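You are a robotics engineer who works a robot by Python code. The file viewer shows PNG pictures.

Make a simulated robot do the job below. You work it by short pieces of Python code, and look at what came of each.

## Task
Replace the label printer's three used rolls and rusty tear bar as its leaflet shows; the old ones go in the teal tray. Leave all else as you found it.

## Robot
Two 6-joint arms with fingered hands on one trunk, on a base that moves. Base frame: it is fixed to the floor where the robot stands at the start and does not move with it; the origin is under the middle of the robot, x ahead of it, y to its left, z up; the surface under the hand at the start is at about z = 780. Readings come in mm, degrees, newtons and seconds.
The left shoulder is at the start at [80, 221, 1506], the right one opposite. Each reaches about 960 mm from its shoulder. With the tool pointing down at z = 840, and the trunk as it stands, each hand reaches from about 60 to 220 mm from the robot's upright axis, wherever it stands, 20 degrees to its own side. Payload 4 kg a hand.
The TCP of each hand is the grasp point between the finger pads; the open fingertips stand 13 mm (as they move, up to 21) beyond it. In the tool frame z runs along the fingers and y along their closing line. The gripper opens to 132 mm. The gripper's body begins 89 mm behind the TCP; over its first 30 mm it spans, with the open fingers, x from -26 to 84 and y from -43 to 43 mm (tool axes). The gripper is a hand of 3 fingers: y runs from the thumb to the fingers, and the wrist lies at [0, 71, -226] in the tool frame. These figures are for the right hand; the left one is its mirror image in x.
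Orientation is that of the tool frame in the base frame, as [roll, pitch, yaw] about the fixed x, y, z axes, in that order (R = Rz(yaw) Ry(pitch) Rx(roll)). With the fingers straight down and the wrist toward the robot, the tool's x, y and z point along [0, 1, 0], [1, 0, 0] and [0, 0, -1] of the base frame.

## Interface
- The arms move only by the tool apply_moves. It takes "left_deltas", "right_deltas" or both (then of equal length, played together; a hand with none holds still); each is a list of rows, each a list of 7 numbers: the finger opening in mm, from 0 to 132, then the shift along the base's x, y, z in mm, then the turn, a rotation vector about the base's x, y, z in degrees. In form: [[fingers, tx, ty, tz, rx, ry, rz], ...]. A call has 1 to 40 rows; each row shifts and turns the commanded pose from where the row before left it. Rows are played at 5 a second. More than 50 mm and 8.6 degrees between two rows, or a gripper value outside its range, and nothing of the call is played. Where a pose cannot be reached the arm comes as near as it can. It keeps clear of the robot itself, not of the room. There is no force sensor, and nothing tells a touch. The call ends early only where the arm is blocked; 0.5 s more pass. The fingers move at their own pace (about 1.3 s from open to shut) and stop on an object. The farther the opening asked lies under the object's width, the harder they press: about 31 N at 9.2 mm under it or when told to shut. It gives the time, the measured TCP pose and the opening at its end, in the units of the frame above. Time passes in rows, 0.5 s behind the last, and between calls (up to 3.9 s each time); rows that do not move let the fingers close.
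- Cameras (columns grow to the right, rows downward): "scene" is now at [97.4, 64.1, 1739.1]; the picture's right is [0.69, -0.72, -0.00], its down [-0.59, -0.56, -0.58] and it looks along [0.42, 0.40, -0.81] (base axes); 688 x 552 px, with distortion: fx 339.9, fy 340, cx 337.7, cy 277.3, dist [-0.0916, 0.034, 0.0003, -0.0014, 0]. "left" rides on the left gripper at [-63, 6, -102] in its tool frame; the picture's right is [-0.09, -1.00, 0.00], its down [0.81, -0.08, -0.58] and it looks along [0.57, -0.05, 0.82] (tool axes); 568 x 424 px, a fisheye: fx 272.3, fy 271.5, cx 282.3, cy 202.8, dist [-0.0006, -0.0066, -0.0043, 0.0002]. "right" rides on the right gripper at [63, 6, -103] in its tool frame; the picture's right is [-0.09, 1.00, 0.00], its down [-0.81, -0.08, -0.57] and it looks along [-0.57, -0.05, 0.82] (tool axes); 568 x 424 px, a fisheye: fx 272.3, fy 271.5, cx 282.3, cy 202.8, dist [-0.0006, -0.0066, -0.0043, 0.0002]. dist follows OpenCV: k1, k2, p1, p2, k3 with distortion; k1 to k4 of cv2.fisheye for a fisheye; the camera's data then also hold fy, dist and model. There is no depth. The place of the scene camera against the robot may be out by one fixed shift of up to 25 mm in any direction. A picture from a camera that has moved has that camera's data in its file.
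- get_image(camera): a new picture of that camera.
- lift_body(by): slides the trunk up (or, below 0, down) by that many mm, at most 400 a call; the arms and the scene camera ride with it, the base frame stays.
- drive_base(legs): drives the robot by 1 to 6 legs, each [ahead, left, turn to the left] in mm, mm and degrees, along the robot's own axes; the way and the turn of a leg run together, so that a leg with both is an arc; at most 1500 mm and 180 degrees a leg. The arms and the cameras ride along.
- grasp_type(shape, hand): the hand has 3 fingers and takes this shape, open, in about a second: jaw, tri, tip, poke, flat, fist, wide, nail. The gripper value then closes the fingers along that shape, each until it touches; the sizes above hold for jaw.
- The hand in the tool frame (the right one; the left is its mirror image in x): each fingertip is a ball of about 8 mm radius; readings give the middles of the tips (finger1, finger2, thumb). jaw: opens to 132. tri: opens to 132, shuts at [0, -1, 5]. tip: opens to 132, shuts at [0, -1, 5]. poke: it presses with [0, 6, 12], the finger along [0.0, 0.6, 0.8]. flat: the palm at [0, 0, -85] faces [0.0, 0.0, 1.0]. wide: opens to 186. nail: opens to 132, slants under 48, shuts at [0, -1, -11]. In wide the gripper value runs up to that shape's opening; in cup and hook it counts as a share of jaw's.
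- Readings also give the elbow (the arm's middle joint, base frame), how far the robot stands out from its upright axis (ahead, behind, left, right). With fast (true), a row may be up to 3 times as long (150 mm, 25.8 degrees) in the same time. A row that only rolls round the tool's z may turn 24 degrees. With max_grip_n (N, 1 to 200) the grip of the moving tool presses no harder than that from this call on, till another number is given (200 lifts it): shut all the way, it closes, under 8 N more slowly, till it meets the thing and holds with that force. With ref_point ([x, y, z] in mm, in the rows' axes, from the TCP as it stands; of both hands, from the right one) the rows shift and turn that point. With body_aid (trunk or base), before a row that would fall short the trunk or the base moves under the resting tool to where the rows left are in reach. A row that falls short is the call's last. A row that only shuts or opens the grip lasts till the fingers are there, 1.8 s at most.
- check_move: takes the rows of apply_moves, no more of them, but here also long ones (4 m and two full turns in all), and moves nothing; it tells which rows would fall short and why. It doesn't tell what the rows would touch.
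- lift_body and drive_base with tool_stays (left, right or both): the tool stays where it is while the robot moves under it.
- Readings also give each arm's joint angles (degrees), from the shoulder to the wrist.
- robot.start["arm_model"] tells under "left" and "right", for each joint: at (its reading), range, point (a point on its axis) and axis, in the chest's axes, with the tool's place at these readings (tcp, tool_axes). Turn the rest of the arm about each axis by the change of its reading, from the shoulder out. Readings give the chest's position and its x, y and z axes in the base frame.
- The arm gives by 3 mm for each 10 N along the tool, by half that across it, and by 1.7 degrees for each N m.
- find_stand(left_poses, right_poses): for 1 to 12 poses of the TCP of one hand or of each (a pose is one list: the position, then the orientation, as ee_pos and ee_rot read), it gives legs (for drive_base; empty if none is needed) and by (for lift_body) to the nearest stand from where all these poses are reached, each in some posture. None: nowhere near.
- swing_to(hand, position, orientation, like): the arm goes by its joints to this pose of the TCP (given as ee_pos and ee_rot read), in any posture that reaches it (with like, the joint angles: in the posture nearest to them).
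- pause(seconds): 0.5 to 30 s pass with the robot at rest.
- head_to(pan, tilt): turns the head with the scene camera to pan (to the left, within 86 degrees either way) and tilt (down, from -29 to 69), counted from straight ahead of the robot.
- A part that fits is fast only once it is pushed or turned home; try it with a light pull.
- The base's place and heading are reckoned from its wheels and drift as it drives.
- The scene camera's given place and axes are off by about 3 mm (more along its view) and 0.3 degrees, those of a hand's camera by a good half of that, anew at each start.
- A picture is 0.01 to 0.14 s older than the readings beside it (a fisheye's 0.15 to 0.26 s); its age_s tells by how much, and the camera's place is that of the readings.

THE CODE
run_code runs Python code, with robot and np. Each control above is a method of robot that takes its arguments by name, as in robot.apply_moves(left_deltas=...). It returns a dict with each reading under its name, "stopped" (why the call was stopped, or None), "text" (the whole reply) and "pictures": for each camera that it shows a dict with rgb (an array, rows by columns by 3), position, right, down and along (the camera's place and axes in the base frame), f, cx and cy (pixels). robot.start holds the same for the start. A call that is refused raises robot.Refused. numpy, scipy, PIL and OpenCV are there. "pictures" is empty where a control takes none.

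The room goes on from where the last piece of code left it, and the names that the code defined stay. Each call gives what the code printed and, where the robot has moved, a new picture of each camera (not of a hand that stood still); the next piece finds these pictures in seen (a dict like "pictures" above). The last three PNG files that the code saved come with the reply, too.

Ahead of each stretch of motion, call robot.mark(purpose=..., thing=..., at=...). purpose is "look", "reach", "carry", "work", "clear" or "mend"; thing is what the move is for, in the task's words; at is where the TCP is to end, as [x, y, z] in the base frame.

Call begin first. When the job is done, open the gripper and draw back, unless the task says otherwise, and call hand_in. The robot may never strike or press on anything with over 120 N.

Request:
begin()

```text
The code runs in /workdir/runs/start0.
t: 0.0
left_ee_pos: [253.4, 740.5, 971.8]
left_ee_rot: [-179.9, 0.1, 89.9]
left_gripper_width: 131.8
left_shape: jaw
left_fingertips: [[-12.0, 74.0, 4.2], [11.9, 74.1, 4.9], [0.2, -75.3, 4.1]]
left_joint angles: [65.0, 31.2, 0.0, 64.4, -38.3, -110.1, -73.9]
left_elbow: [174.9, 427.2, 1203.6]
right_ee_pos: [564.7, 43.5, 931.8]
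right_ee_rot: [-179.9, 0.1, 89.9]
right_gripper_width: 132.1
right_shape: jaw
right_fingertips: [[11.5, 74.0, 4.6], [-12.3, 74.3, 5.2], [0.6, -75.0, 3.4]]
right_joint angles: [-25.3, 42.9, 0.0, 36.8, 17.8, -115.7, 27.8]
right_elbow: [336.1, -102.1, 1254.7]
trunk travel left (down, up): [-759.0, 81.0]
robot x, y, heading: [0.5, 2.2, 0.0]
stands out: [702.0, 290.0, 789.0, 313.0]
chest position: [4.1, 3.6, 1506.5]
chest axes: [[1.0, 0.0, -0.0025], [0.0, 1.0, -0.0021], [0.0025, 0.0021, 1.0]]
head pan, tilt: [43.8, 54.4]
at 0 s; pictures: scene, right, left
```

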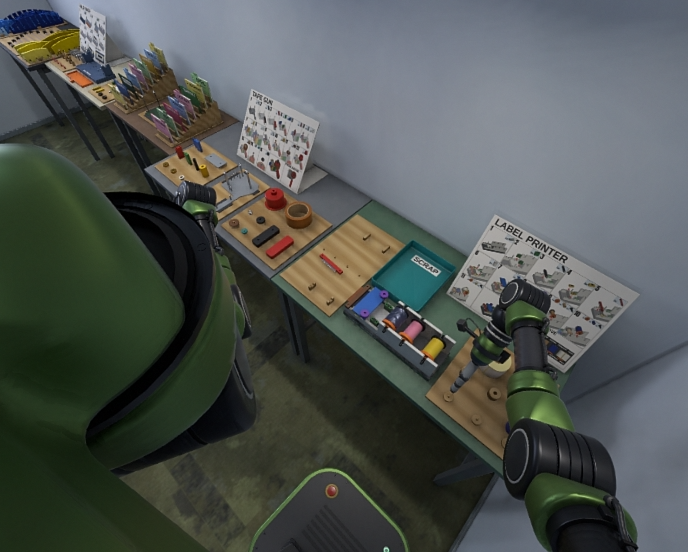

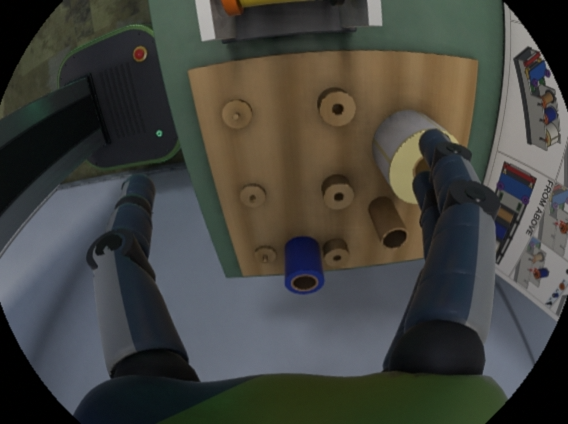

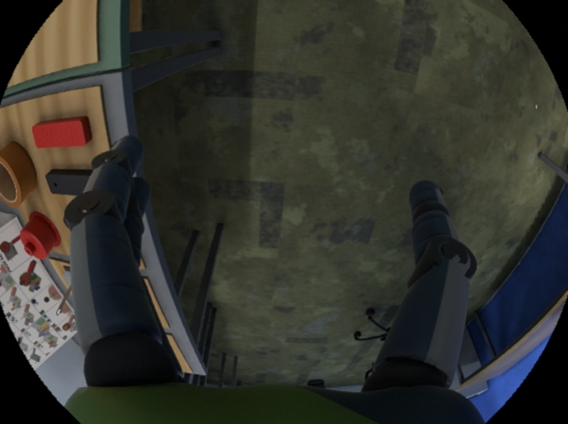

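```python
import cv2, os
from PIL import Image
print(robot.start.keys())
print(robot.start['arm_model'])
for k,v in robot.start['pictures'].items():
    print(k,{a:b for a,b in v.items() if a!='rgb'})
def crop(p,box,s,name):
    im=Image.fromarray(p['rgb']).crop(box)
    im=im.resize((int(im.width*s),int(im.height*s)),Image.LANCZOS); im.save(name)
P=robot.start['pictures']
crop(P['scene'],(430,200,650,400),5,'a.png')
crop(P['scene'],(260,190,540,470),4,'b.png')
print(os.getcwd(), os.listdir('.'))
```

```text
dict_keys(['stopped', 'text', 't', 'left_ee_pos', 'left_ee_rot', 'left_gripper_width', 'left_shape', 'left_fingertips', 'left_joint angles', 'left_elbow', 'right_ee_pos', 'right_ee_rot', 'right_gripper_width', 'right_shape', 'right_fingertips', 'right_joint angles', 'right_elbow', 'trunk travel left (down, up)', 'robot x, y, heading', 'stands out', 'chest position', 'chest axes', 'head pan, tilt', 'pictures', 'arm_model'])
{'left': {'at': [65.0, 31.23, 0.0, 64.36, -38.27, -110.11, -73.86], 'range': [[-107.0, 107.0], [-66.0, 124.0], [0.0, 0.0], [2.0, 147.0], [-164.0, 164.0], [-115.0, 115.0], [-172.0, 172.0]], 'point': [[76.0, 217.4, 104.4], [76.2, 217.6, 0.8], [101.1, 270.7, -95.2], [172.9, 423.9, -299.5], [220.5, 526.0, -326.3], [318.3, 735.7, -302.9], [273.6, 735.9, -356.7]], 'axis': [[-0.0025, -0.0021, 1.0], [0.9063, -0.4227, 0.0014], [0.0, 0.0, 0.0], [0.9063, -0.4227, 0.0014], [-0.4204, -0.9018, -0.1004], [0.7386, -0.2759, -0.6151], [0.6394, -0.0024, 0.7688]], 'slides': [False, False, False, False, False, False, False], 'tcp': [248.6, 736.4, -528.8], 'tool_axes': [[-0.0001, 1.0, 0.0032], [1.0, 0.0001, 0.0044], [0.0044, 0.0032, -1.0]]}, 'right': {'at': [-25.31, 42.86, 0.0, 36.83, 17.77, -115.67, 27.8], 'range': [[-107.0, 107.0], [-66.0, 124.0], [0.0, 0.0], [2.0, 147.0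], [-164.0, 164.0], [-115.0, 115.0], [-172.0, 172.0]], 'point': [[76.0, -224.3, 103.5], [76.2, -224.1, -0.1], [145.6, -191.2, -82.4], [332.6, -102.6, -248.3], [423.9, -59.3, -304.9], [630.9, 38.6, -345.8], [586.1, 38.7, -399.6]], 'axis': [[0.0025, 0.0021, -1.0], [0.4275, -0.904, -0.0009], [0.0, 0.0, 0.0], [0.4275, -0.904, -0.0009], [0.8899, 0.421, -0.1759], [0.3585, -0.8836, -0.3012], [-0.6398, 0.0024, -0.7685]], 'slides': [False, False, False, False, False, False, False], 'tcp': [561.0, 39.3, -571.7], 'tool_axes': [[0.0, 1.0, 0.0032], [1.0, 0.0, 0.0038], [0.0038, 0.0032, -1.0]]}}
scene {'position': array([  97.4,   64.1, 1739.1]), 'right': array([ 6.916e-01, -7.222e-01, -2.000e-04]), 'down': array([-0.5884, -0.5633, -0.5801]), 'along': array([ 0.4189,  0.4013, -0.8145]), 'f': 339.9, 'cx': 337.7, 'cy': 277.3, 'fy': 340.0, 'dist': array([-0.0916,  0.034 ,  0.0003, -0.0014,  0.    ]), 'model': 'radial', 'age_s': 0.112}
right {'position': array([ 572.7,  106.9, 1033.8]), 'right': array([ 9.956e-01, -9.350e-02,  4.000e-04]), 'down': array([-0.0766, -0.8135,  0.5765]), 'along': array([-0.0536, -0.5741, -0.8171]), 'f': 272.3, 'cx': 282.3, 'cy': 202.8, 'fy': 271.5, 'dist': array([-0.0006, -0.0066, -0.0043,  0.0002]), 'model': 'fisheye', 'age_s': 0.244}
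left {'position': array([ 259.1,  677.3, 1075. ]), 'right': array([-0.9957, -0.0931,  0.0014]), 'down': array([-0.0754,  0.8147,  0.5751]), 'along': array([-0.0546,  0.5724, -0.8182]), 'f': 272.3, 'cx': 282.3, 'cy': 202.8, 'fy': 271.5, 'dist': array([-0.0006, -0.0066, -0.0043,  0.0002]), 'model': 'fisheye', 'age_s': 0.179}
/workdir/runs/start0 ['now.json', '.link', '.new', 'a.png', '.mark', '.shown', 'printed.txt', 'pics', 'b.png']
at 0 s; pictures: a.png, b.png
```

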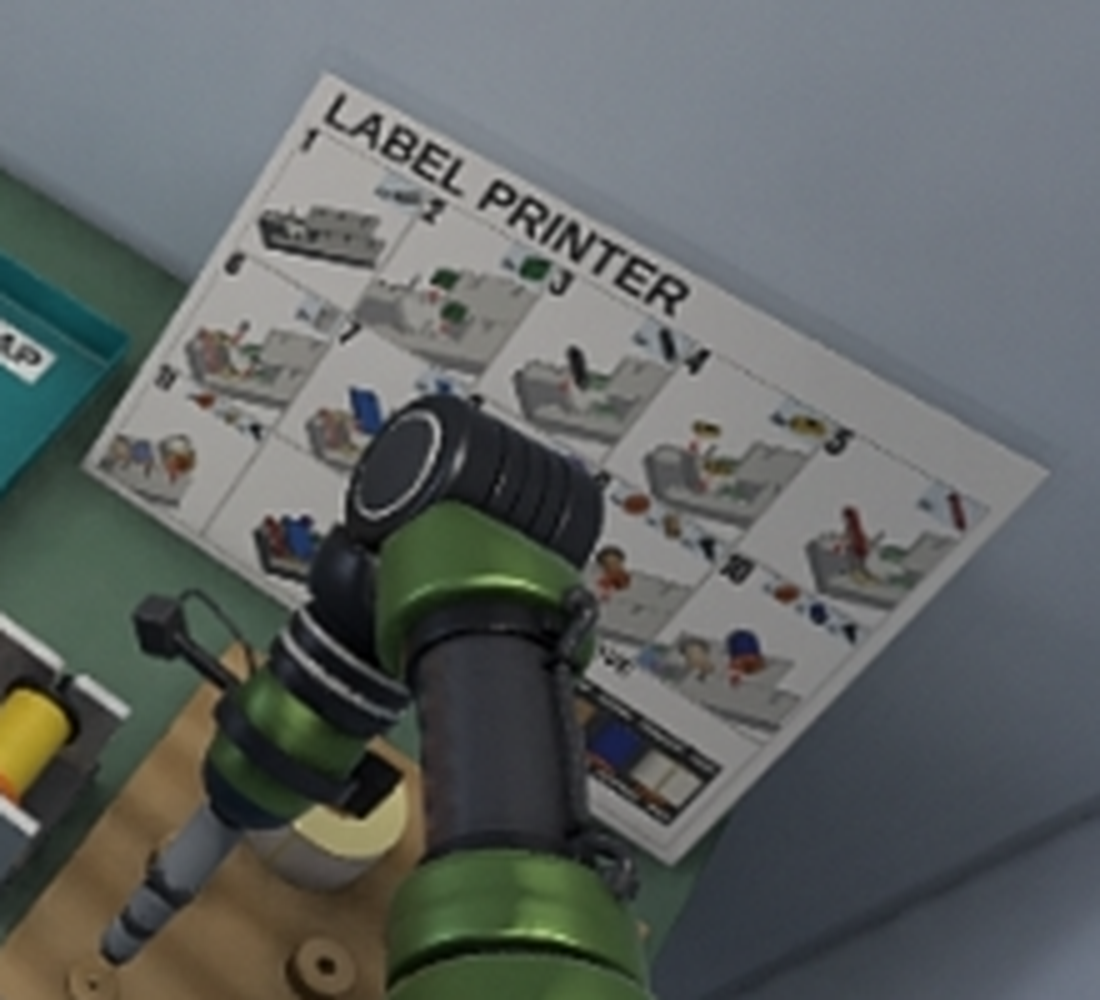

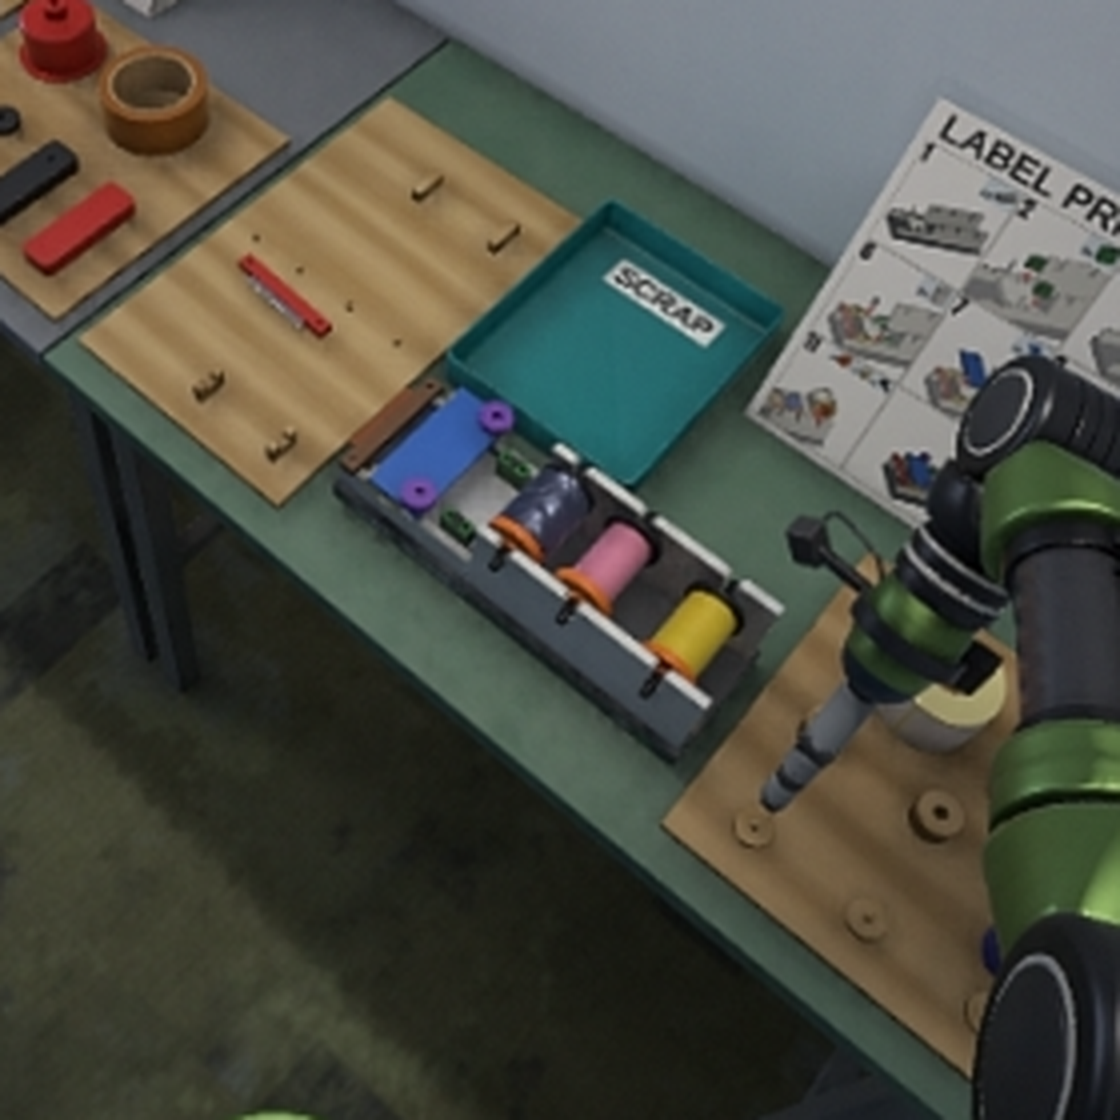

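```python
from scipy.spatial.transform import Rotation as Rot
def K(p): return np.array([[p['f'],0,p['cx']],[0,p['fy'],p['cy']],[0,0,1.]])
def Rc(p): return np.array([p['right'],p['down'],p['along']]).T
def ray(p,uv):
    uv=np.array(uv,float).reshape(-1,1,2)
    if p['model']=='fisheye': n=cv2.fisheye.undistortPoints(uv,K(p),np.array(p['dist'],float))
    else: n=cv2.undistortPointsIter(uv,K(p),np.array(p['dist'],float),None,None,(3,50,1e-9))
    n=n.reshape(-1,2); d=np.c_[n,np.ones(len(n))]@Rc(p).T
    return d/np.linalg.norm(d,axis=1,keepdims=True)
def onz(p,uv,z):
    d=ray(p,uv); o=np.array(p['position'],float)
    r=o+d*((z-o[2])/d[:,2])[:,None]
    return r[0] if len(r)==1 else r
def proj(p,X):
    X=np.array(X,float).reshape(-1,3); c=(X-np.array(p['position']))@Rc(p)
    if p['model']=='fisheye':
        r=np.hypot(c[:,0],c[:,1])+1e-12; th=np.arctan2(r,c[:,2]); k=p['dist']
        td=th*(1+k[0]*th**2+k[1]*th**4+k[2]*th**6+k[3]*th**8)
        return np.c_[p['f']*td*c[:,0]/r+p['cx'],p['fy']*td*c[:,1]/r+p['cy']]
    uv,_=cv2.projectPoints(c.reshape(-1,1,3),np.zeros(3),np.zeros(3),K(p),np.array(p['dist'],float))
    return uv.reshape(-1,2)
def tri(obs):
    A=np.zeros((3,3));b=np.zeros(3)
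    for p,uv in obs:
        d=ray(p,uv)[0]; M=np.eye(3)-np.outer(d,d); A+=M; b+=M@np.array(p['position'])
    X=np.linalg.solve(A,b)
    return X,[np.round(proj(p,X)[0]-uv,1) for p,uv in obs]
def warp(p,o,ex,ey,w,h,s):
    u,v=np.meshgrid(np.arange(int(w*s))/s,np.arange(int(h*s))/s)
    X=np.array(o,float)+u[...,None]*np.array(ex,float)+v[...,None]*np.array(ey,float)
    uv=proj(p,X.reshape(-1,3)).reshape(u.shape+(2,)).astype(np.float32)
    return cv2.remap(p['rgb'],uv[...,0],uv[...,1],cv2.INTER_CUBIC)
def top(p,z,x0,x1,y0,y1,s,name=None,grid=50):
    # picture: up = +x, left = +y
    im=warp(p,[x1,y1,z],[0,-1,0],[-1,0,0],y1-y0,x1-x0,s).copy()
    if grid:
        for x in range(int(np.ceil(x0/grid))*grid,int(x1)+1,grid):
            r=int((x1-x)*s); cv2.line(im,(0,r),(12,r),(255,255,0),1); cv2.putText(im,str(x),(14,r+4),0,0.4,(255,255,0),1)
            for y in range(int(np.ceil(y0/grid))*grid,int(y1)+1,grid):
                c=int((y1-y)*s); cv2.drawMarker(im,(c,r),(255,255,0),cv2.MARKER_CROSS,5,1)
        for y in range(int(np.ceil(y0/grid))*grid,int(y1)+1,grid):
            c=int((y1-y)*s); cv2.putText(im,str(y),(c-12,12),0,0.4,(255,255,0),1)
    if name: Image.fromarray(im).save(name)
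    return im
np.set_printoptions(precision=1,suppress=True)
S0=P['scene'];R0=P['right']
top(S0,785,330,950,-250,900,1.2,'a.png')
top(R0,785,330,950,-350,300,1.5,'b.png')
crop(R0,(170,0,568,330),3,'c.png')
```

```text
at 0 s; pictures: a.png, b.png, c.png
```

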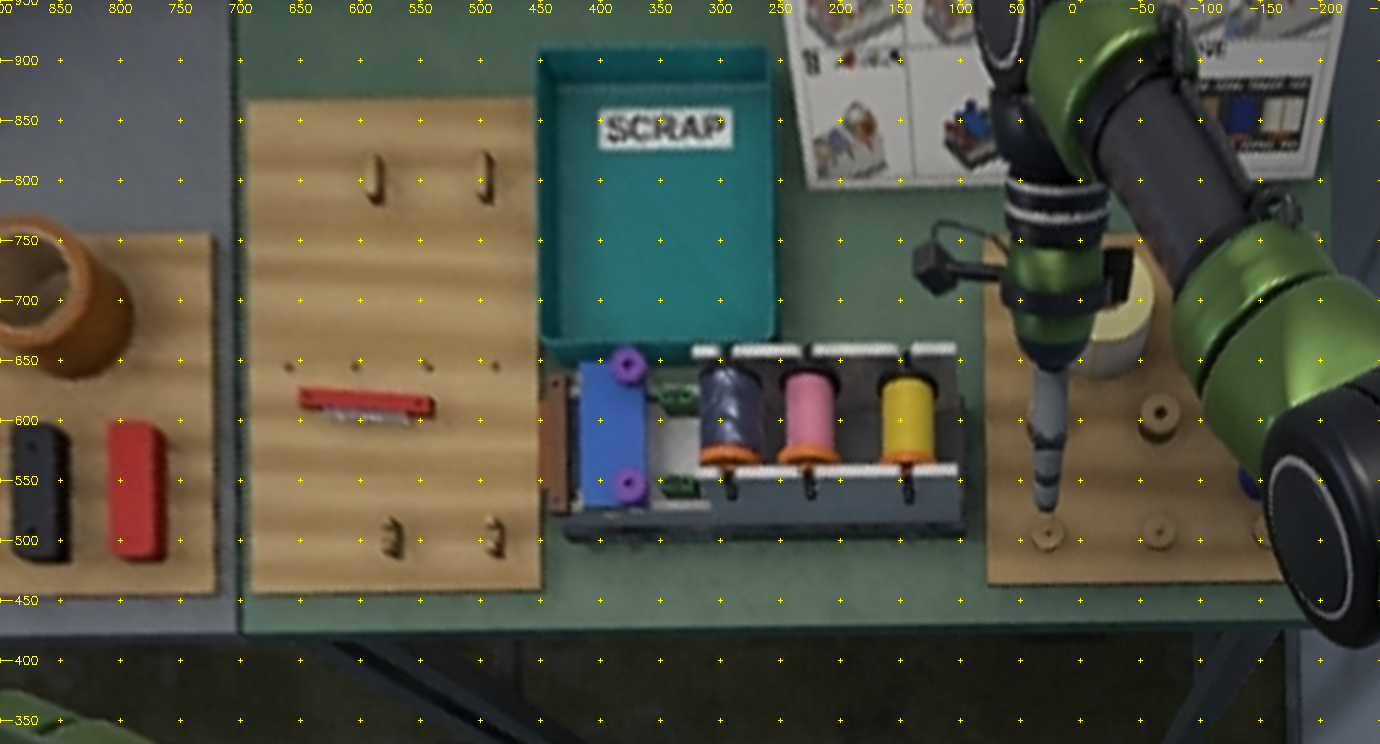

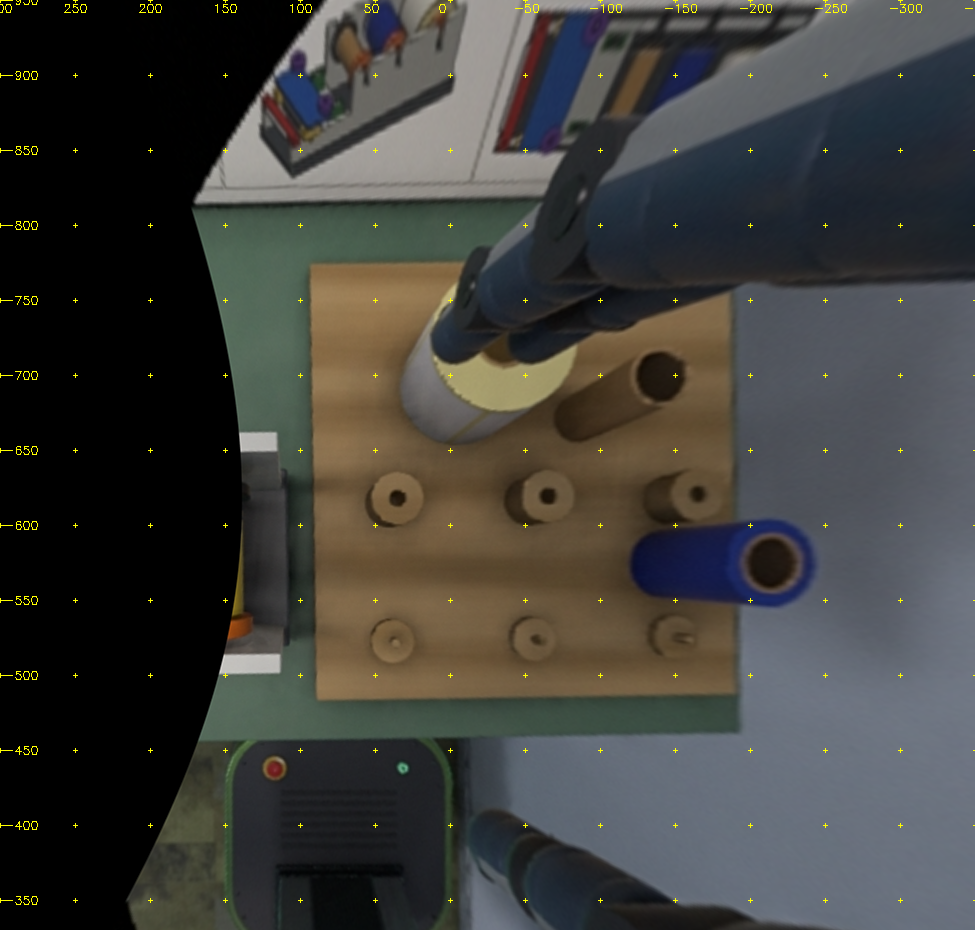

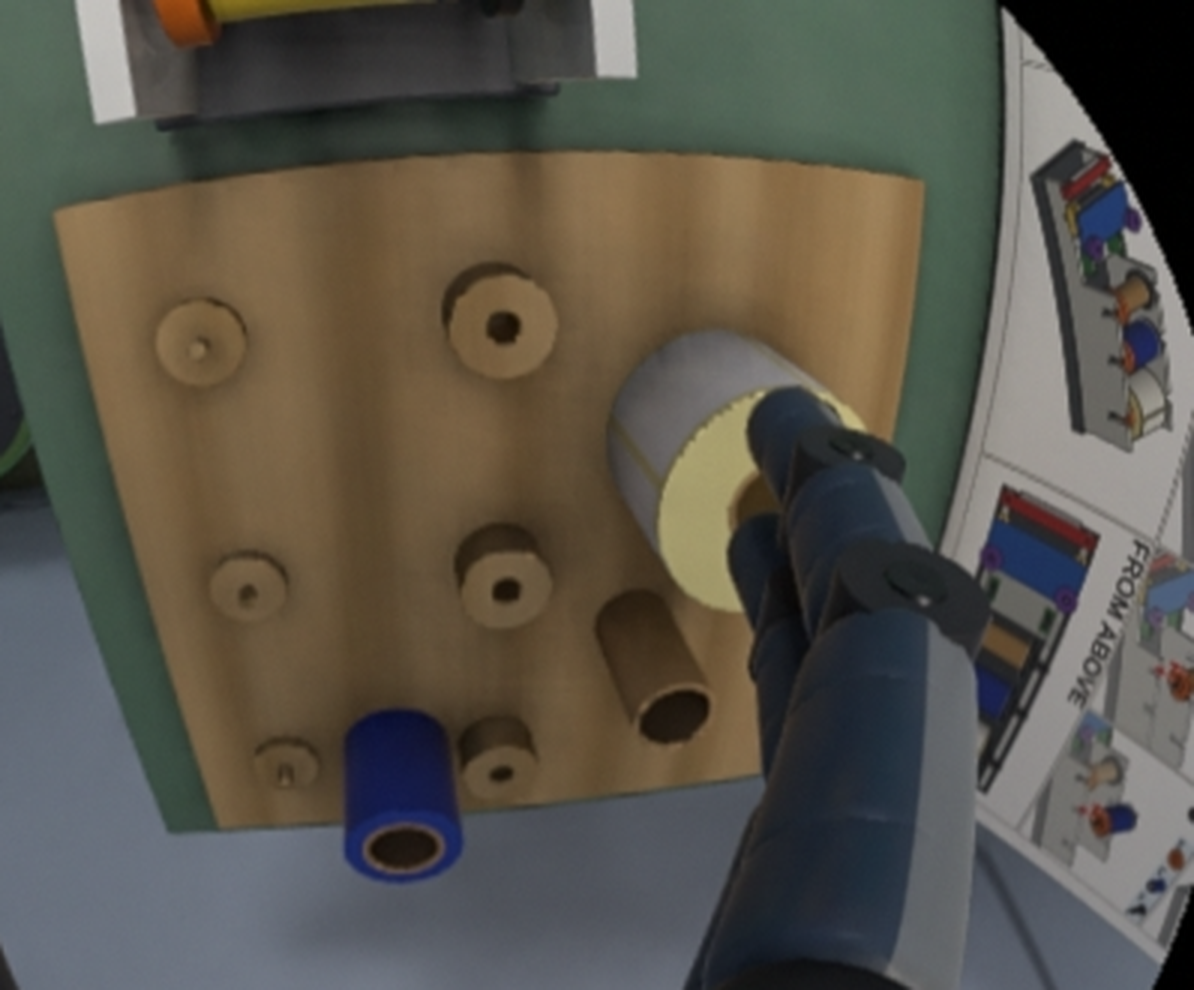

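```python
bl=onz(S0,(446,293),782); br=onz(S0,(564.5,372.5),782); print(bl,br)
for uv,b in (((494.5,214),bl),((639.5,294),br)):
    d=ray(S0,uv)[0]; o=S0['position']; t=(b[1]-o[1])/d[1]; print(o+t*d)
# wall/floor
print(onz(S0,[(497,483),(450,551),(0,142),(55,118)],0))
def Rm(e): return Rot.from_euler('xyz',e,degrees=True)
def plan(p0,r0,wps,g0,step=40,ang=7.5):
    rows=[];p=np.array(p0,float);r=r0;g=g0
    for w in wps:
        p1=np.array(w[0],float); r1=w[1] if w[1] is not None else r; g1=w[2] if len(w)>2 and w[2] is not None else g
        st=w[3] if len(w)>3 else step
        rv=(r1*r.inv()).as_rotvec(degrees=True)
        n=max(1,int(np.ceil(max(np.linalg.norm(p1-p)/st,np.linalg.norm(rv)/ang))))
        for i in range(n): rows.append([float(g+(g1-g)*(i+1)/n)]+list((p1-p)/n)+list(rv/n))
        p,r,g=p1,r1,g1
    return [[float(x) for x in q] for q in rows]
s=robot.start
for pitch in (0,15,30):
  r1=Rot.from_euler('y',-pitch,degrees=True)*Rm([180,0,180])
  rows=plan(s['right_ee_pos'],Rm(s['right_ee_rot']),[([720,20,1000],r1)],132)
  c=robot.check_move(right_deltas=rows); print(pitch,c['text'])
```

```text
[795.9 226.1 782. ] [ 806.9 -196.1  782. ]
[ 927.4  226.1 1057.9]
[ 973.7 -196.1 1027.8]
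[[ 665.6 -393.7    0. ]
 [ 311.3 -375.7    0. ]
 [ -88.7 4347.2    0. ]
 [ 437.4 4413.6    0. ]]
0 right hand would fall short: row 3, 4, 5, 6, 7, 8, 9, 10, 11, 12, 13 (row 3: the arm is stretched; short by 11.0 mm and 6.0 degrees; the last pose is in reach with the trunk moved by -150.0 mm; with body_aid the robot looks for a place from which the rows are in reach)
right fingertips at the last pose, as now bent (base frame): [[707.0, 93.0, 995.0], [731.0, 93.0, 995.0], [719.0, -56.0, 996.0]]
15 right hand would fall short: row 4, 5, 6, 8 (row 4: the arm is stretched; short by 15.0 mm and 7.0 degrees; another posture of the arm reaches the last pose; with body_aid the robot looks for a place from which the rows are in reach)
right fingertips at the last pose, as now bent (base frame): [[708.0, 93.0, 992.0], [732.0, 93.0, 999.0], [720.0, -56.0, 996.0]]
30 every row is in reach
right fingertips at the last pose, as now bent (base frame): [[711.0, 93.0, 990.0], [732.0, 93.0, 1002.0], [721.0, -56.0, 997.0]]
at 0 s; pictures: scene
```

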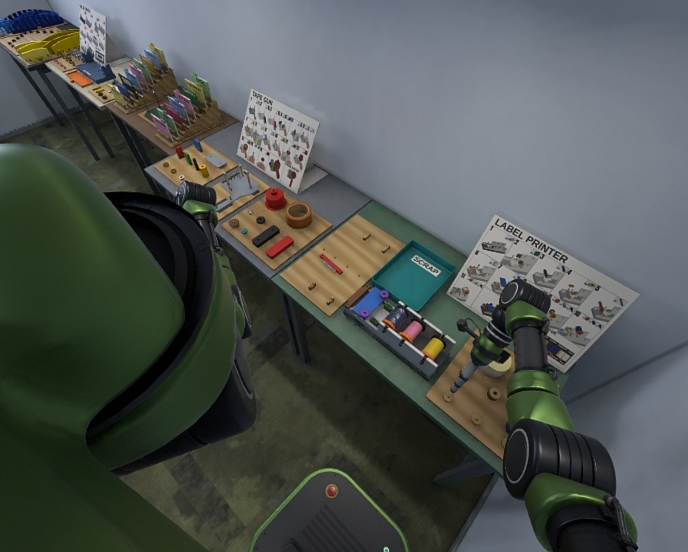

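```python
def cam_from(hand,pos,r):
    p0=P[hand]; R0_=Rm(s[hand+'_ee_rot']); t0=np.array(s[hand+'_ee_pos'])
    q=dict(p0); T=r*R0_.inv()
    q['position']=np.array(pos)+T.apply(p0['position']-t0)
    for k in ('right','down','along'): q[k]=T.apply(p0[k])
    return q
LO=np.array([815,236,783.]); LU=np.array([0.02,-1,0]); LV=np.array([0.5,0,0.866])
def leafview(pos,r):
    q=cam_from('right',pos,r); im=(P['right']['rgb']*0.6).astype(np.uint8).copy()
    for a in np.linspace(0,425,6):
        pts=proj(q,[LO+LU*a+LV*b for b in np.linspace(0,265,20)]); cv2.polylines(im,[pts.astype(np.int32)],False,(255,255,0))
    for b in np.linspace(0,265,4):
        pts=proj(q,[LO+LU*a+LV*b for a in np.linspace(0,425,20)]); cv2.polylines(im,[pts.astype(np.int32)],False,(255,255,0))
    return im,q['position']
ims=[]
for pos,pitch in (([790,20,1010],35),([790,20,1000],45),([800,-70,975],40),([810,100,985],40)):
    r1=Rot.from_euler('y',-pitch,degrees=True)*Rm([180,0,180])
    im,cp=leafview(pos,r1); ims.append(im); print(cp, np.dot(np.array(pos)-LO,[-.866,0,.5]))
    rows=plan(s['right_ee_pos'],Rm(s['right_ee_rot']),[(pos,r1)],132)
    print(robot.check_move(right_deltas=rows)['text'][:200])
Image.fromarray(np.vstack([np.hstack(ims[:2]),np.hstack(ims[2:])])).save('a.png')
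```

```text
[ 679.6   27.7 1057.4] 135.15
right hand would fall short: row 3, 4, 5, 6, 8, 10 (row 3: the arm is stretched; short by 10.0 mm and 4.0 degrees; the last pose is in reach with the trunk moved by -50.0 mm; with body_aid the robot l
[ 673.1   27.7 1027.5] 130.15
right hand would fall short: row 4, 6, 8 (row 4: the arm is stretched; short by 10.0 mm and 3.0 degrees; another posture of the arm reaches the last pose; with body_aid the robot looks for a place fro
[ 685.9  -62.3 1012.6] 108.99
right hand would fall short: row 5 (row 5: the arm is stretched; short by 22.0 mm and 7.0 degrees; another posture of the arm reaches the last pose; with body_aid the robot looks for a place from whic
[ 695.9  107.7 1022.6] 105.33
right hand would fall short: row 2, 3, 4, 5, 6, 7, 8, 9, 10, 11, 12, 13 (row 2: the arm is stretched; short by 13.0 mm and 5.0 degrees; the last pose is in reach with the trunk moved by -200.0 mm; wit
at 0 s; pictures: scene, a.png
```

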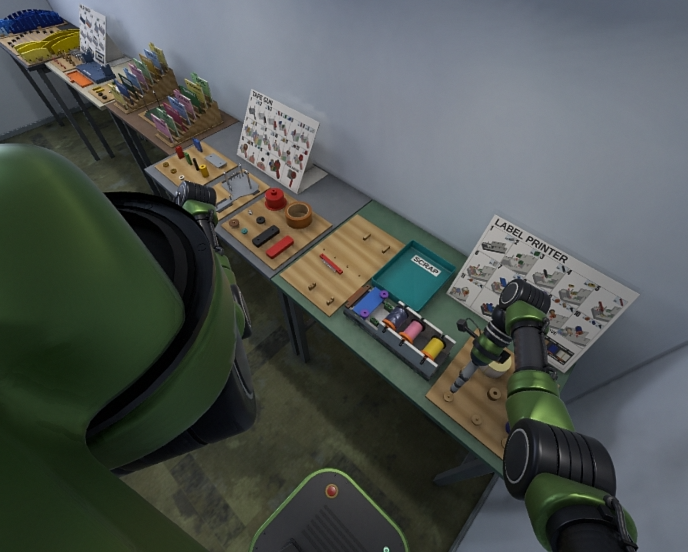

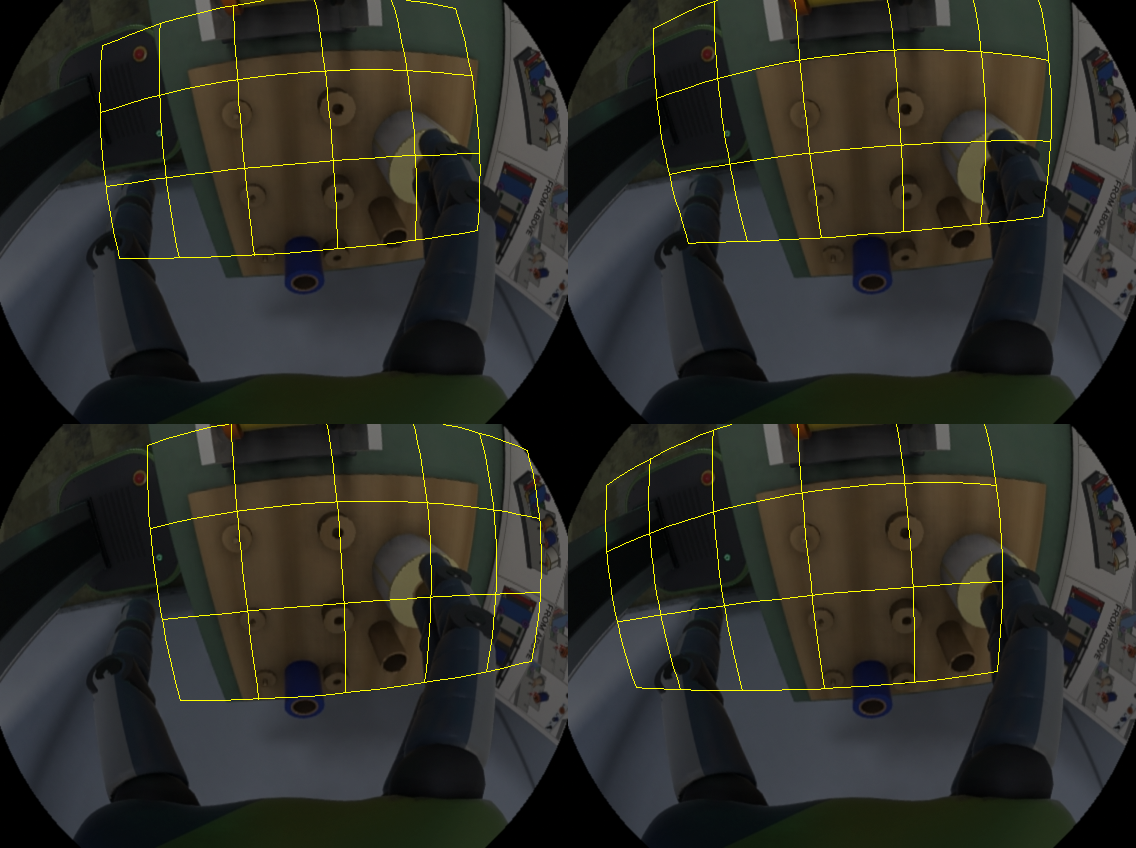

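```python
from scipy.optimize import least_squares
AM=robot.start['arm_model']
JI=[0,1,3,4,5,6]
def fk(hand,q,chest=(4.1,3.6,1506.5),pts=False):
    m=AM[hand]; R=np.eye(3); t=np.zeros(3); J=[]
    for i in range(7):
        p=np.array(m['point'][i]); J.append(R@p+t+np.array(chest))
        if i==2: continue
        a=np.array(m['axis'][i]); a=a/np.linalg.norm(a)
        Ri=cv2.Rodrigues(a*np.radians(q[i]-m['at'][i]))[0]
        t=R@(p-Ri@p)+t; R=R@Ri
    pos=R@np.array(m['tcp'])+t+np.array(chest); Rt=R@np.array(m['tool_axes']).T
    return (pos,Rt,J) if pts else (pos,Rt)
def ik(hand,pos,r,q0,chest):
    m=AM[hand]; lo=np.array([m['range'][i][0] for i in JI]); hi=np.array([m['range'][i][1] for i in JI])
    Rt=r.as_matrix()
    def full(x): return np.array([x[0],x[1],0,x[2],x[3],x[4],x[5]])
    def f(x):
        p,R=fk(hand,full(x),chest); return np.r_[p-pos,300*cv2.Rodrigues(R@Rt.T)[0].ravel()]
    x0=np.clip(np.array(q0,float)[JI],lo+.1,hi-.1)
    o=least_squares(f,x0,bounds=(lo,hi),max_nfev=60)
    return full(o.x),np.linalg.norm(o.fun)
def ikall(hand,pos,r,chest,n=14):
    rng=np.random.default_rng(0); out=[]
    for k in range(n):
        q0=[rng.uniform(-60,60),rng.uniform(0,70),0,rng.uniform(30,110),rng.uniform(-160,160),rng.uniform(-110,110),rng.uniform(-170,170)]
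        q,e=ik(hand,np.array(pos,float),r,q0,chest)
        if e<1 and not any(np.abs(q-o).max()<3 for o in out): out.append(q)
    return out
print(fk('right',s['right_joint angles']))
for dz in (0,-150,-300):
  ch=(4,250,1506+dz)
  for yaw in (90,135,180,-135,-90,-45,0,45):
    print(dz,yaw,[np.round(q).astype(int).tolist() for q in ikall('right',[570,200,860],Rm([180,0,yaw]),ch,8)])
```

```text
(array([565.2,  43. , 935.1]), array([[ 0.,  1.,  0.],
       [ 1., -0.,  0.],
       [ 0.,  0., -1.]]))
0 90 [[-17, 48, 0, 12, 11, -99, 15]]
0 135 [[-23, 51, 0, 6, -14, -95, -19], [-23, 45, 0, 19, -15, -101, -21]]
0 180 [[-27, 30, 0, 46, 145, 96, 119], [-27, 31, 0, 46, -35, -96, -61]]
0 -135 [[-27, 19, 0, 64, 140, 73, 80], [-27, 19, 0, 64, -40, -73, -100]]
0 -90 [[-22, 12, 0, 74, 161, 50, 30]]
0 -45 [[-16, 12, 0, 73, 23, -52, 142], [-16, 12, 0, 73, -157, 52, -38]]
0 0 [[-12, 20, 0, 62, -140, 77, -86], [-12, 20, 0, 62, 40, -77, 94]]
0 45 [[-13, 32, 0, 43, -147, 98, -124], [-13, 32, 0, 43, 33, -98, 56]]
-150 90 []
-150 135 []
-150 180 []
-150 -135 [[-27, 19, 0, 90, -38, -93, -115], [-27, 19, 0, 90, 142, 93, 65]]
-150 -90 []
-150 -45 [[-16, 13, 0, 97, -161, 75, -28], [-16, 13, 0, 97, 19, -75, 152]]
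-150 0 [[-12, 20, 0, 88, -141, 96, -70], [-12, 20, 0, 88, 39, -96, 110]]
-150 45 []
-300 90 []
-300 135 []
-300 180 []
-300 -135 [[-27, 28, 0, 103, -41, -110, -130], [-27, 28, 0, 103, 139, 110, 50]]
-300 -90 []
-300 -45 [[-16, 23, 0, 110, -162, 97, -21], [-16, 23, 0, 110, 18, -97, 159]]
-300 0 [[-12, 29, 0, 101, -137, 113, -55], [-12, 29, 0, 101, 43, -113, 125]]
-300 45 []
at 0 s; pictures: none, as the robot has not moved
```

```python
ch=tuple(s['chest position'])
q0=np.array(s['right_joint angles'])
for pos,pitch,yaw in (([790,20,1000],45,180),([790,20,1010],35,180),([800,-70,975],40,180),([810,100,985],40,180),([810,80,985],45,190)):
    r1=Rot.from_euler('z',yaw-180,degrees=True)*Rot.from_euler('y',-pitch,degrees=True)*Rm([180,0,180])
    print(pos,ik('right',np.array(pos,float),r1,q0,ch),[np.round(q).astype(int).tolist() for q in ikall('right',pos,r1,ch,8)])
```

```text
[790, 20, 1000] (array([-29.5,  54.7,   0. ,  13.4, -61.7, -69.8, -19.3]), np.float64(4.0848483285471984e-13)) [[-29, 56, 0, 11, -62, -69, -18], [-29, 54, 0, 14, 118, 70, 160]]
[790, 20, 1010] (array([-28.1,  58.6,   0. ,  12.1, -53.9, -72.8, -31. ]), np.float64(6.373161355658627)) []
[800, -70, 975] (array([-21. ,  45.4,   0. ,  29.7, -56.8, -68.3, -34.7]), np.float64(2.2914314707516465e-13)) [[-21, 45, 0, 30, -57, -68, -35], [-21, 45, 0, 30, 123, 68, 145]]
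[810, 100, 985] (array([-32.9,  57. ,   0. ,  12.1, -56.7, -69.4, -22.2]), np.float64(55.35968625990585)) []
[810, 80, 985] (array([-30.9,  54.9,   0. ,  12.1, -63.7, -60.2, -21.9]), np.float64(25.89366803560778)) []
at 0 s; pictures: none, as the robot has not moved
```

```python
X,e=tri([(S0,(332,491)),(R0,(140,53))]);print(X,e)
print(onz(S0,[(333,468),(385,515),(409,545),(270,505)],X[2]))
print(onz(S0,[(298,360),(437,480),(500,473)],0))
for bx,by in ((70,200),(70,250),(100,250)):
  ch=(4+bx,by,1506)
  print(bx,by)
  for hand,pos,r1 in (('right',[790,20,1000],Rot.from_euler('y',-45,degrees=True)*Rm([180,0,180])),('right',[690,0,850],Rm([180,0,-90])),('right',[690,0,850],Rm([180,0,180])),('right',[520,-150,820],Rm([180,0,180])),('right',[570,150,860],Rm([180,0,180])),('right',[570,420,830],Rm([180,0,180])),('right',[770,350,840],Rm([180,0,-90])),('left',[770,350,840],Rm([180,0,-90])),('left',[570,420,830],Rm([180,0,0])),('left',[620,600,800],Rm([180,0,-90])),('left',[620,600,800],Rm([180,0,90]))):
    print('  ',hand,pos,r1.as_euler('xyz',degrees=True),[np.round(q).astype(int).tolist() for q in ikall(hand,pos,r1,ch,6)])
```

```text
[129.9 133.5 210.1] [array([-1.5, -1.6]), array([0.5, 2.4])]
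[[ 191.3  179.7  210.1]
 [ 210.2  -77.   210.1]
 [ 198.  -201.7  210.1]
 [ -69.8  262.8  210.1]]
[[ 449.6  697.3    0. ]
 [ 490.3 -182.7    0. ]
 [ 711.2 -383.3    0. ]]
70 200
   right [790, 20, 1000] [180.  45. 180.] [[-13, 17, 0, 79, 128, 72, 127], [-13, 17, 0, 79, -52, -72, -53]]
   right [690, 0, 850] [180.   0. -90.] []
   right [690, 0, 850] [180.   0. 180.] [[-10, 32, 0, 42, 140, 84, 108], [-10, 32, 0, 42, -40, -84, -72]]
   right [520, -150, 820] [180.   0. 180.] [[9, 0, 0, 82, 139, 78, 89], [9, 0, 0, 82, -41, -78, -91]]
   right [570, 150, 860] [180.   0. 180.] [[-30, 17, 0, 66, 145, 104, 118], [-30, 17, 0, 66, -35, -104, -62]]
   right [570, 420, 830] [180.   0. 180.] []
   right [770, 350, 840] [180.   0. -90.] []
   left [770, 350, 840] [180.   0. -90.] []
   left [570, 420, 830] [180.   0.   0.] [[-9, 8, 0, 74, 141, 90, 102], [-9, 8, 0, 74, -39, -90, -78]]
   left [620, 600, 800] [180.   0. -90.] [[24, 12, 0, 63, -156, 41, -38]]
   left [620, 600, 800] [180.   0.  90.] []
70 250
   right [790, 20, 1000] [180.  45. 180.] [[-8, 16, 0, 81, 130, 67, 122], [-8, 16, 0, 81, -50, -67, -58]]
   right [690, 0, 850] [180.   0. -90.] []
   right [690, 0, 850] [180.   0. 180.] [[-5, 30, 0, 45, 140, 82, 103], [-5, 30, 0, 45, -40, -82, -77]]
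   right [520, -150, 820] [180.   0. 180.] [[16, 2, 0, 80, 140, 73, 83], [16, 2, 0, 80, -40, -73, -97]]
   right [570, 150, 860] [180.   0. 180.] [[-25, 13, 0, 72, 143, 102, 112], [-25, 13, 0, 72, -37, -102, -68]]
   right [570, 420, 830] [180.   0. 180.] []
   right [770, 350, 840] [180.   0. -90.] []
   left [770, 350, 840] [180.   0. -90.] [[-12, 38, 0, 28, 163, 28, 24]]
   left [570, 420, 830] [180.   0.   0.] [[-16, 10, 0, 71, 142, 93, 108], [-16, 10, 0, 71, -38, -93, -72]]
   left [620, 600, 800] [180.   0. -90.] [[18, 9, 0, 67, -161, 39, -29]]
   left [620, 600, 800] [180.   0.  90.] []
100 250
   right [790, 20, 1000] [180.  45. 180.] [[-8, 11, 0, 87, 130, 69, 121], [-8, 11, 0, 87, -50, -69, -59]]
   right [690, 0, 850] [180.   0. -90.] []
   right [690, 0, 850] [180.   0. 180.] [[-5, 23, 0, 56, 140, 85, 101], [-5, 23, 0, 56, -40, -85, -79]]
   right [520, -150, 820] [180.   0. 180.] [[17, -3, 0, 85, 140, 73, 82], [17, -3, 0, 85, -40, -73, -98]]
   right [570, 150, 860] [180.   0. 180.] [[-26, 9, 0, 78, 144, 104, 113], [-27, 9, 0, 78, -36, -104, -67]]
   right [570, 420, 830] [180.   0. 180.] []
   right [770, 350, 840] [180.   0. -90.] []
   left [770, 350, 840] [180.   0. -90.] []
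   left [570, 420, 830] [180.   0.   0.] [[-17, 5, 0, 77, 142, 95, 108], [-17, 5, 0, 77, -38, -95, -72]]
   left [620, 600, 800] [180.   0. -90.] [[20, 4, 0, 73, -161, 41, -30]]
   left [620, 600, 800] [180.   0.  90.] [[14, 34, 0, 28, -9, -101, -13]]
at 0 s; pictures: none, as the robot has not moved
```

```python
robot.mark(purpose="reach",thing="label printer",at=[645,273,932])
r=robot.drive_base(legs=[[80,230,0]]); print(r['text'])
robot.mark(purpose="look",thing="leaflet and label printer",at=[645,273,932])
r=robot.head_to(pan=0,tilt=52); print(r['text'])
```

```text
t: 2.8
left_ee_pos: [334.6, 963.9, 973.7]
left_ee_rot: [-179.9, 0.2, 89.8]
left_gripper_width: 131.8
left_shape: jaw
left_fingertips: [[-12.0, 74.0, 4.2], [11.9, 74.1, 4.9], [0.2, -75.3, 4.1]]
left_joint angles: [65.0, 31.3, 0.0, 64.3, -38.3, -110.1, -73.9]
left_elbow: [260.1, 650.2, 1205.9]
right_ee_pos: [645.5, 265.8, 930.6]
right_ee_rot: [-179.9, 0.1, 89.8]
right_gripper_width: 132.1
right_shape: jaw
right_fingertips: [[11.5, 74.0, 4.6], [-12.3, 74.3, 5.2], [0.6, -75.0, 3.4]]
right_joint angles: [-25.3, 43.0, 0.0, 36.5, 17.7, -115.6, 27.8]
right_elbow: [414.8, 124.2, 1259.6]
trunk travel left (down, up): [-759.0, 81.0]
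robot x, y, heading: [78.9, 223.8, -0.5]
stands out: [702.0, 290.0, 788.0, 314.0]
chest position: [83.4, 226.7, 1506.8]
chest axes: [[1.0, -0.0031, -0.0023], [0.0031, 1.0, -0.0013], [0.0023, 0.0013, 1.0]]
head pan, tilt: [43.8, 54.4]
t: 4.3
left_ee_pos: [334.9, 965.6, 972.8]
left_ee_rot: [-179.9, 0.2, 89.8]
left_gripper_width: 131.8
left_shape: jaw
left_fingertips: [[-12.0, 74.0, 4.2], [11.9, 74.1, 4.9], [0.2, -75.3, 4.1]]
left_joint angles: [65.0, 31.3, 0.0, 64.2, -38.3, -110.1, -73.9]
left_elbow: [260.1, 650.2, 1205.9]
right_ee_pos: [645.7, 267.0, 931.3]
right_ee_rot: [-179.9, 0.1, 89.8]
right_gripper_width: 132.1
right_shape: jaw
right_fingertips: [[11.5, 74.0, 4.6], [-12.3, 74.3, 5.2], [0.6, -75.0, 3.4]]
right_joint angles: [-25.3, 43.0, 0.0, 36.5, 17.7, -115.6, 27.8]
right_elbow: [416.7, 127.4, 1258.7]
trunk travel left (down, up): [-759.0, 81.0]
robot x, y, heading: [78.9, 223.9, -0.5]
stands out: [702.0, 290.0, 790.0, 313.0]
chest position: [83.5, 228.6, 1506.6]
chest axes: [[1.0, -0.003, -0.0025], [0.003, 1.0, -0.0021], [0.0025, 0.0021, 1.0]]
head pan, tilt: [-0.1, 52.0]
at 4 s; pictures: scene, right, left
```

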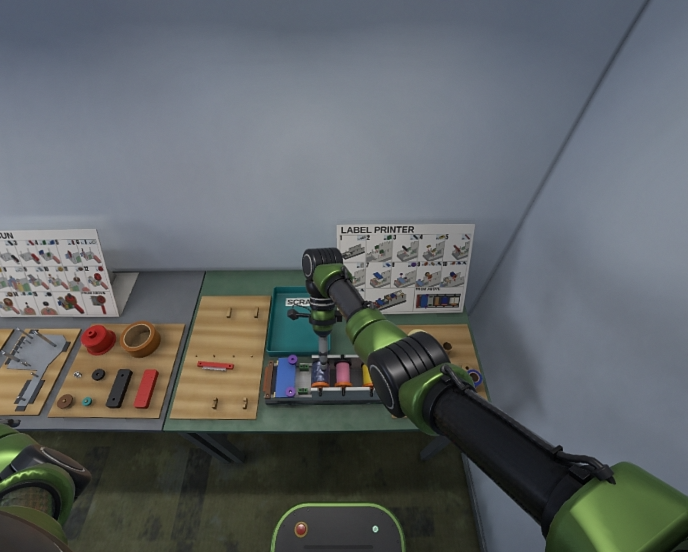

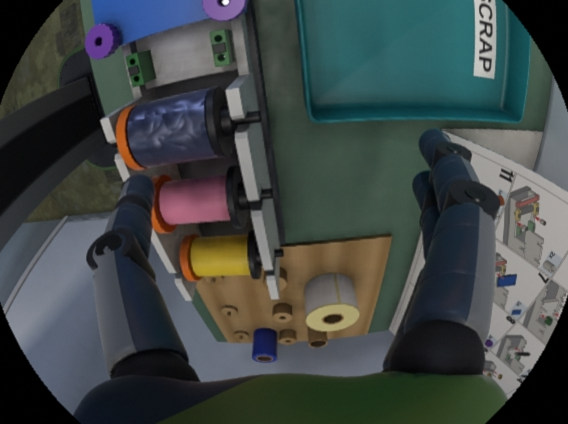

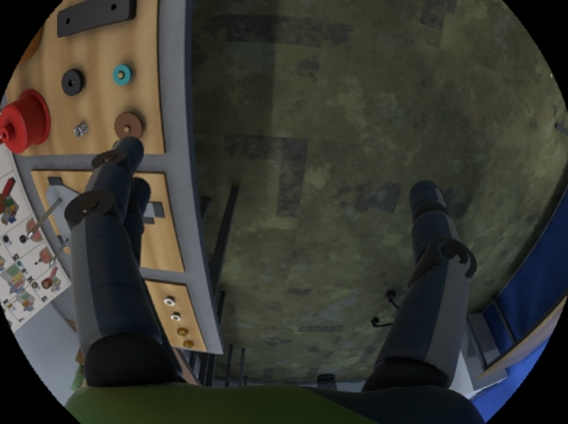

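```python
PICS={}
def keep(n):
    for k,v in seen.items(): PICS[n+'_'+k]=dict(v)
keep('p1')
ST=r
crop(seen['right'],(60,0,400,370),3.2,'a.png')
crop(seen['scene'],(330,215,485,320),7,'b.png')
def cur(h): return np.array(ST[h+'_ee_pos']),Rm(ST[h+'_ee_rot'])
def jplan(h,wps,g0,step=40,ang=7.5):
    # joint-space path through waypoints, as rows
    ch=tuple(ST['chest position']); q=np.array(ST[h+'_joint angles']); p,r_=cur(h); out=[]
    for pos,r1,g1 in wps:
        q1,e=ik(h,np.array(pos,float),r1,q,ch); print('ik',q1,round(e,1))
        pa,Ra=fk(h,q,ch); dp=p-pa
        N=200; pts=[]
        for i in range(N+1):
            pp,RR=fk(h,q+(q1-q)*i/N,ch); pts.append((pp+dp*(1-i/N),Rot.from_matrix(RR)))
        L=np.r_[0,np.cumsum([max(np.linalg.norm(pts[i+1][0]-pts[i][0])/step,(pts[i+1][1]*pts[i][1].inv()).magnitude()*57.3/ang) for i in range(N)])]
        n=int(np.ceil(L[-1]))
        for k in range(1,n+1):
            i=int(np.argmin(np.abs(L-L[-1]*k/n))); pk,rk=pts[i] if k<n else (np.array(pos,float),r1)
            out.append((pk,rk,g0+(g1-g0)*k/n))
        q,p,r_,g0=q1,np.array(pos,float),r1,g1
    return out
r1=Rot.from_euler('y',-40,degrees=True)*Rm([180,0,180])
path=jplan('right',[([810,100,990],r1,132)],132)
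for a in path: print(a[0],a[1].as_euler('xyz',degrees=True))
rows=plan(*cur('right'),[(a[0],a[1],a[2],49) for a in path],132,ang=8.5)
print(len(rows),robot.check_move(right_deltas=rows)['text'])
```

```text
ik [-18.2  24.    0.   69.3 -51.8 -76.6 -51.9] 0.0
[667.8 256.6 924.4] [173.9  -0.3  94.7]
[687.9 246.3 920.6] [168.6   0.4  99.6]
[706.9 235.4 919.1] [163.8   2.1 104.8]
[724.7 224.2 919.8] [159.6   4.6 110.2]
[741.  212.6 922.4] [156.3   7.9 115.8]
[755.7 200.7 926.7] [153.9  11.9 121.5]
[767.7 189.2 931.9] [152.7  16.1 127.1]
[778.3 177.5 938.2] [152.7  20.6 132.9]
[787.2 165.3 945.4] [153.8  25.2 139.2]
[794.6 152.7 953.4] [156.4  29.6 146.2]
[800.6 139.6 962.1] [160.5  33.6 153.9]
[804.8 126.9 970.7] [165.8  36.7 161.9]
[808.  113.7 980. ] [172.3  38.9 170.7]
[810. 100. 990.] [180.  40. 180.]
14 every row is in reach
right fingertips at the last pose, as now bent (base frame): [[802.0, 172.0, 980.0], [821.0, 172.0, 995.0], [811.0, 23.0, 988.0]]
at 4 s; pictures: scene, a.png, b.png
```

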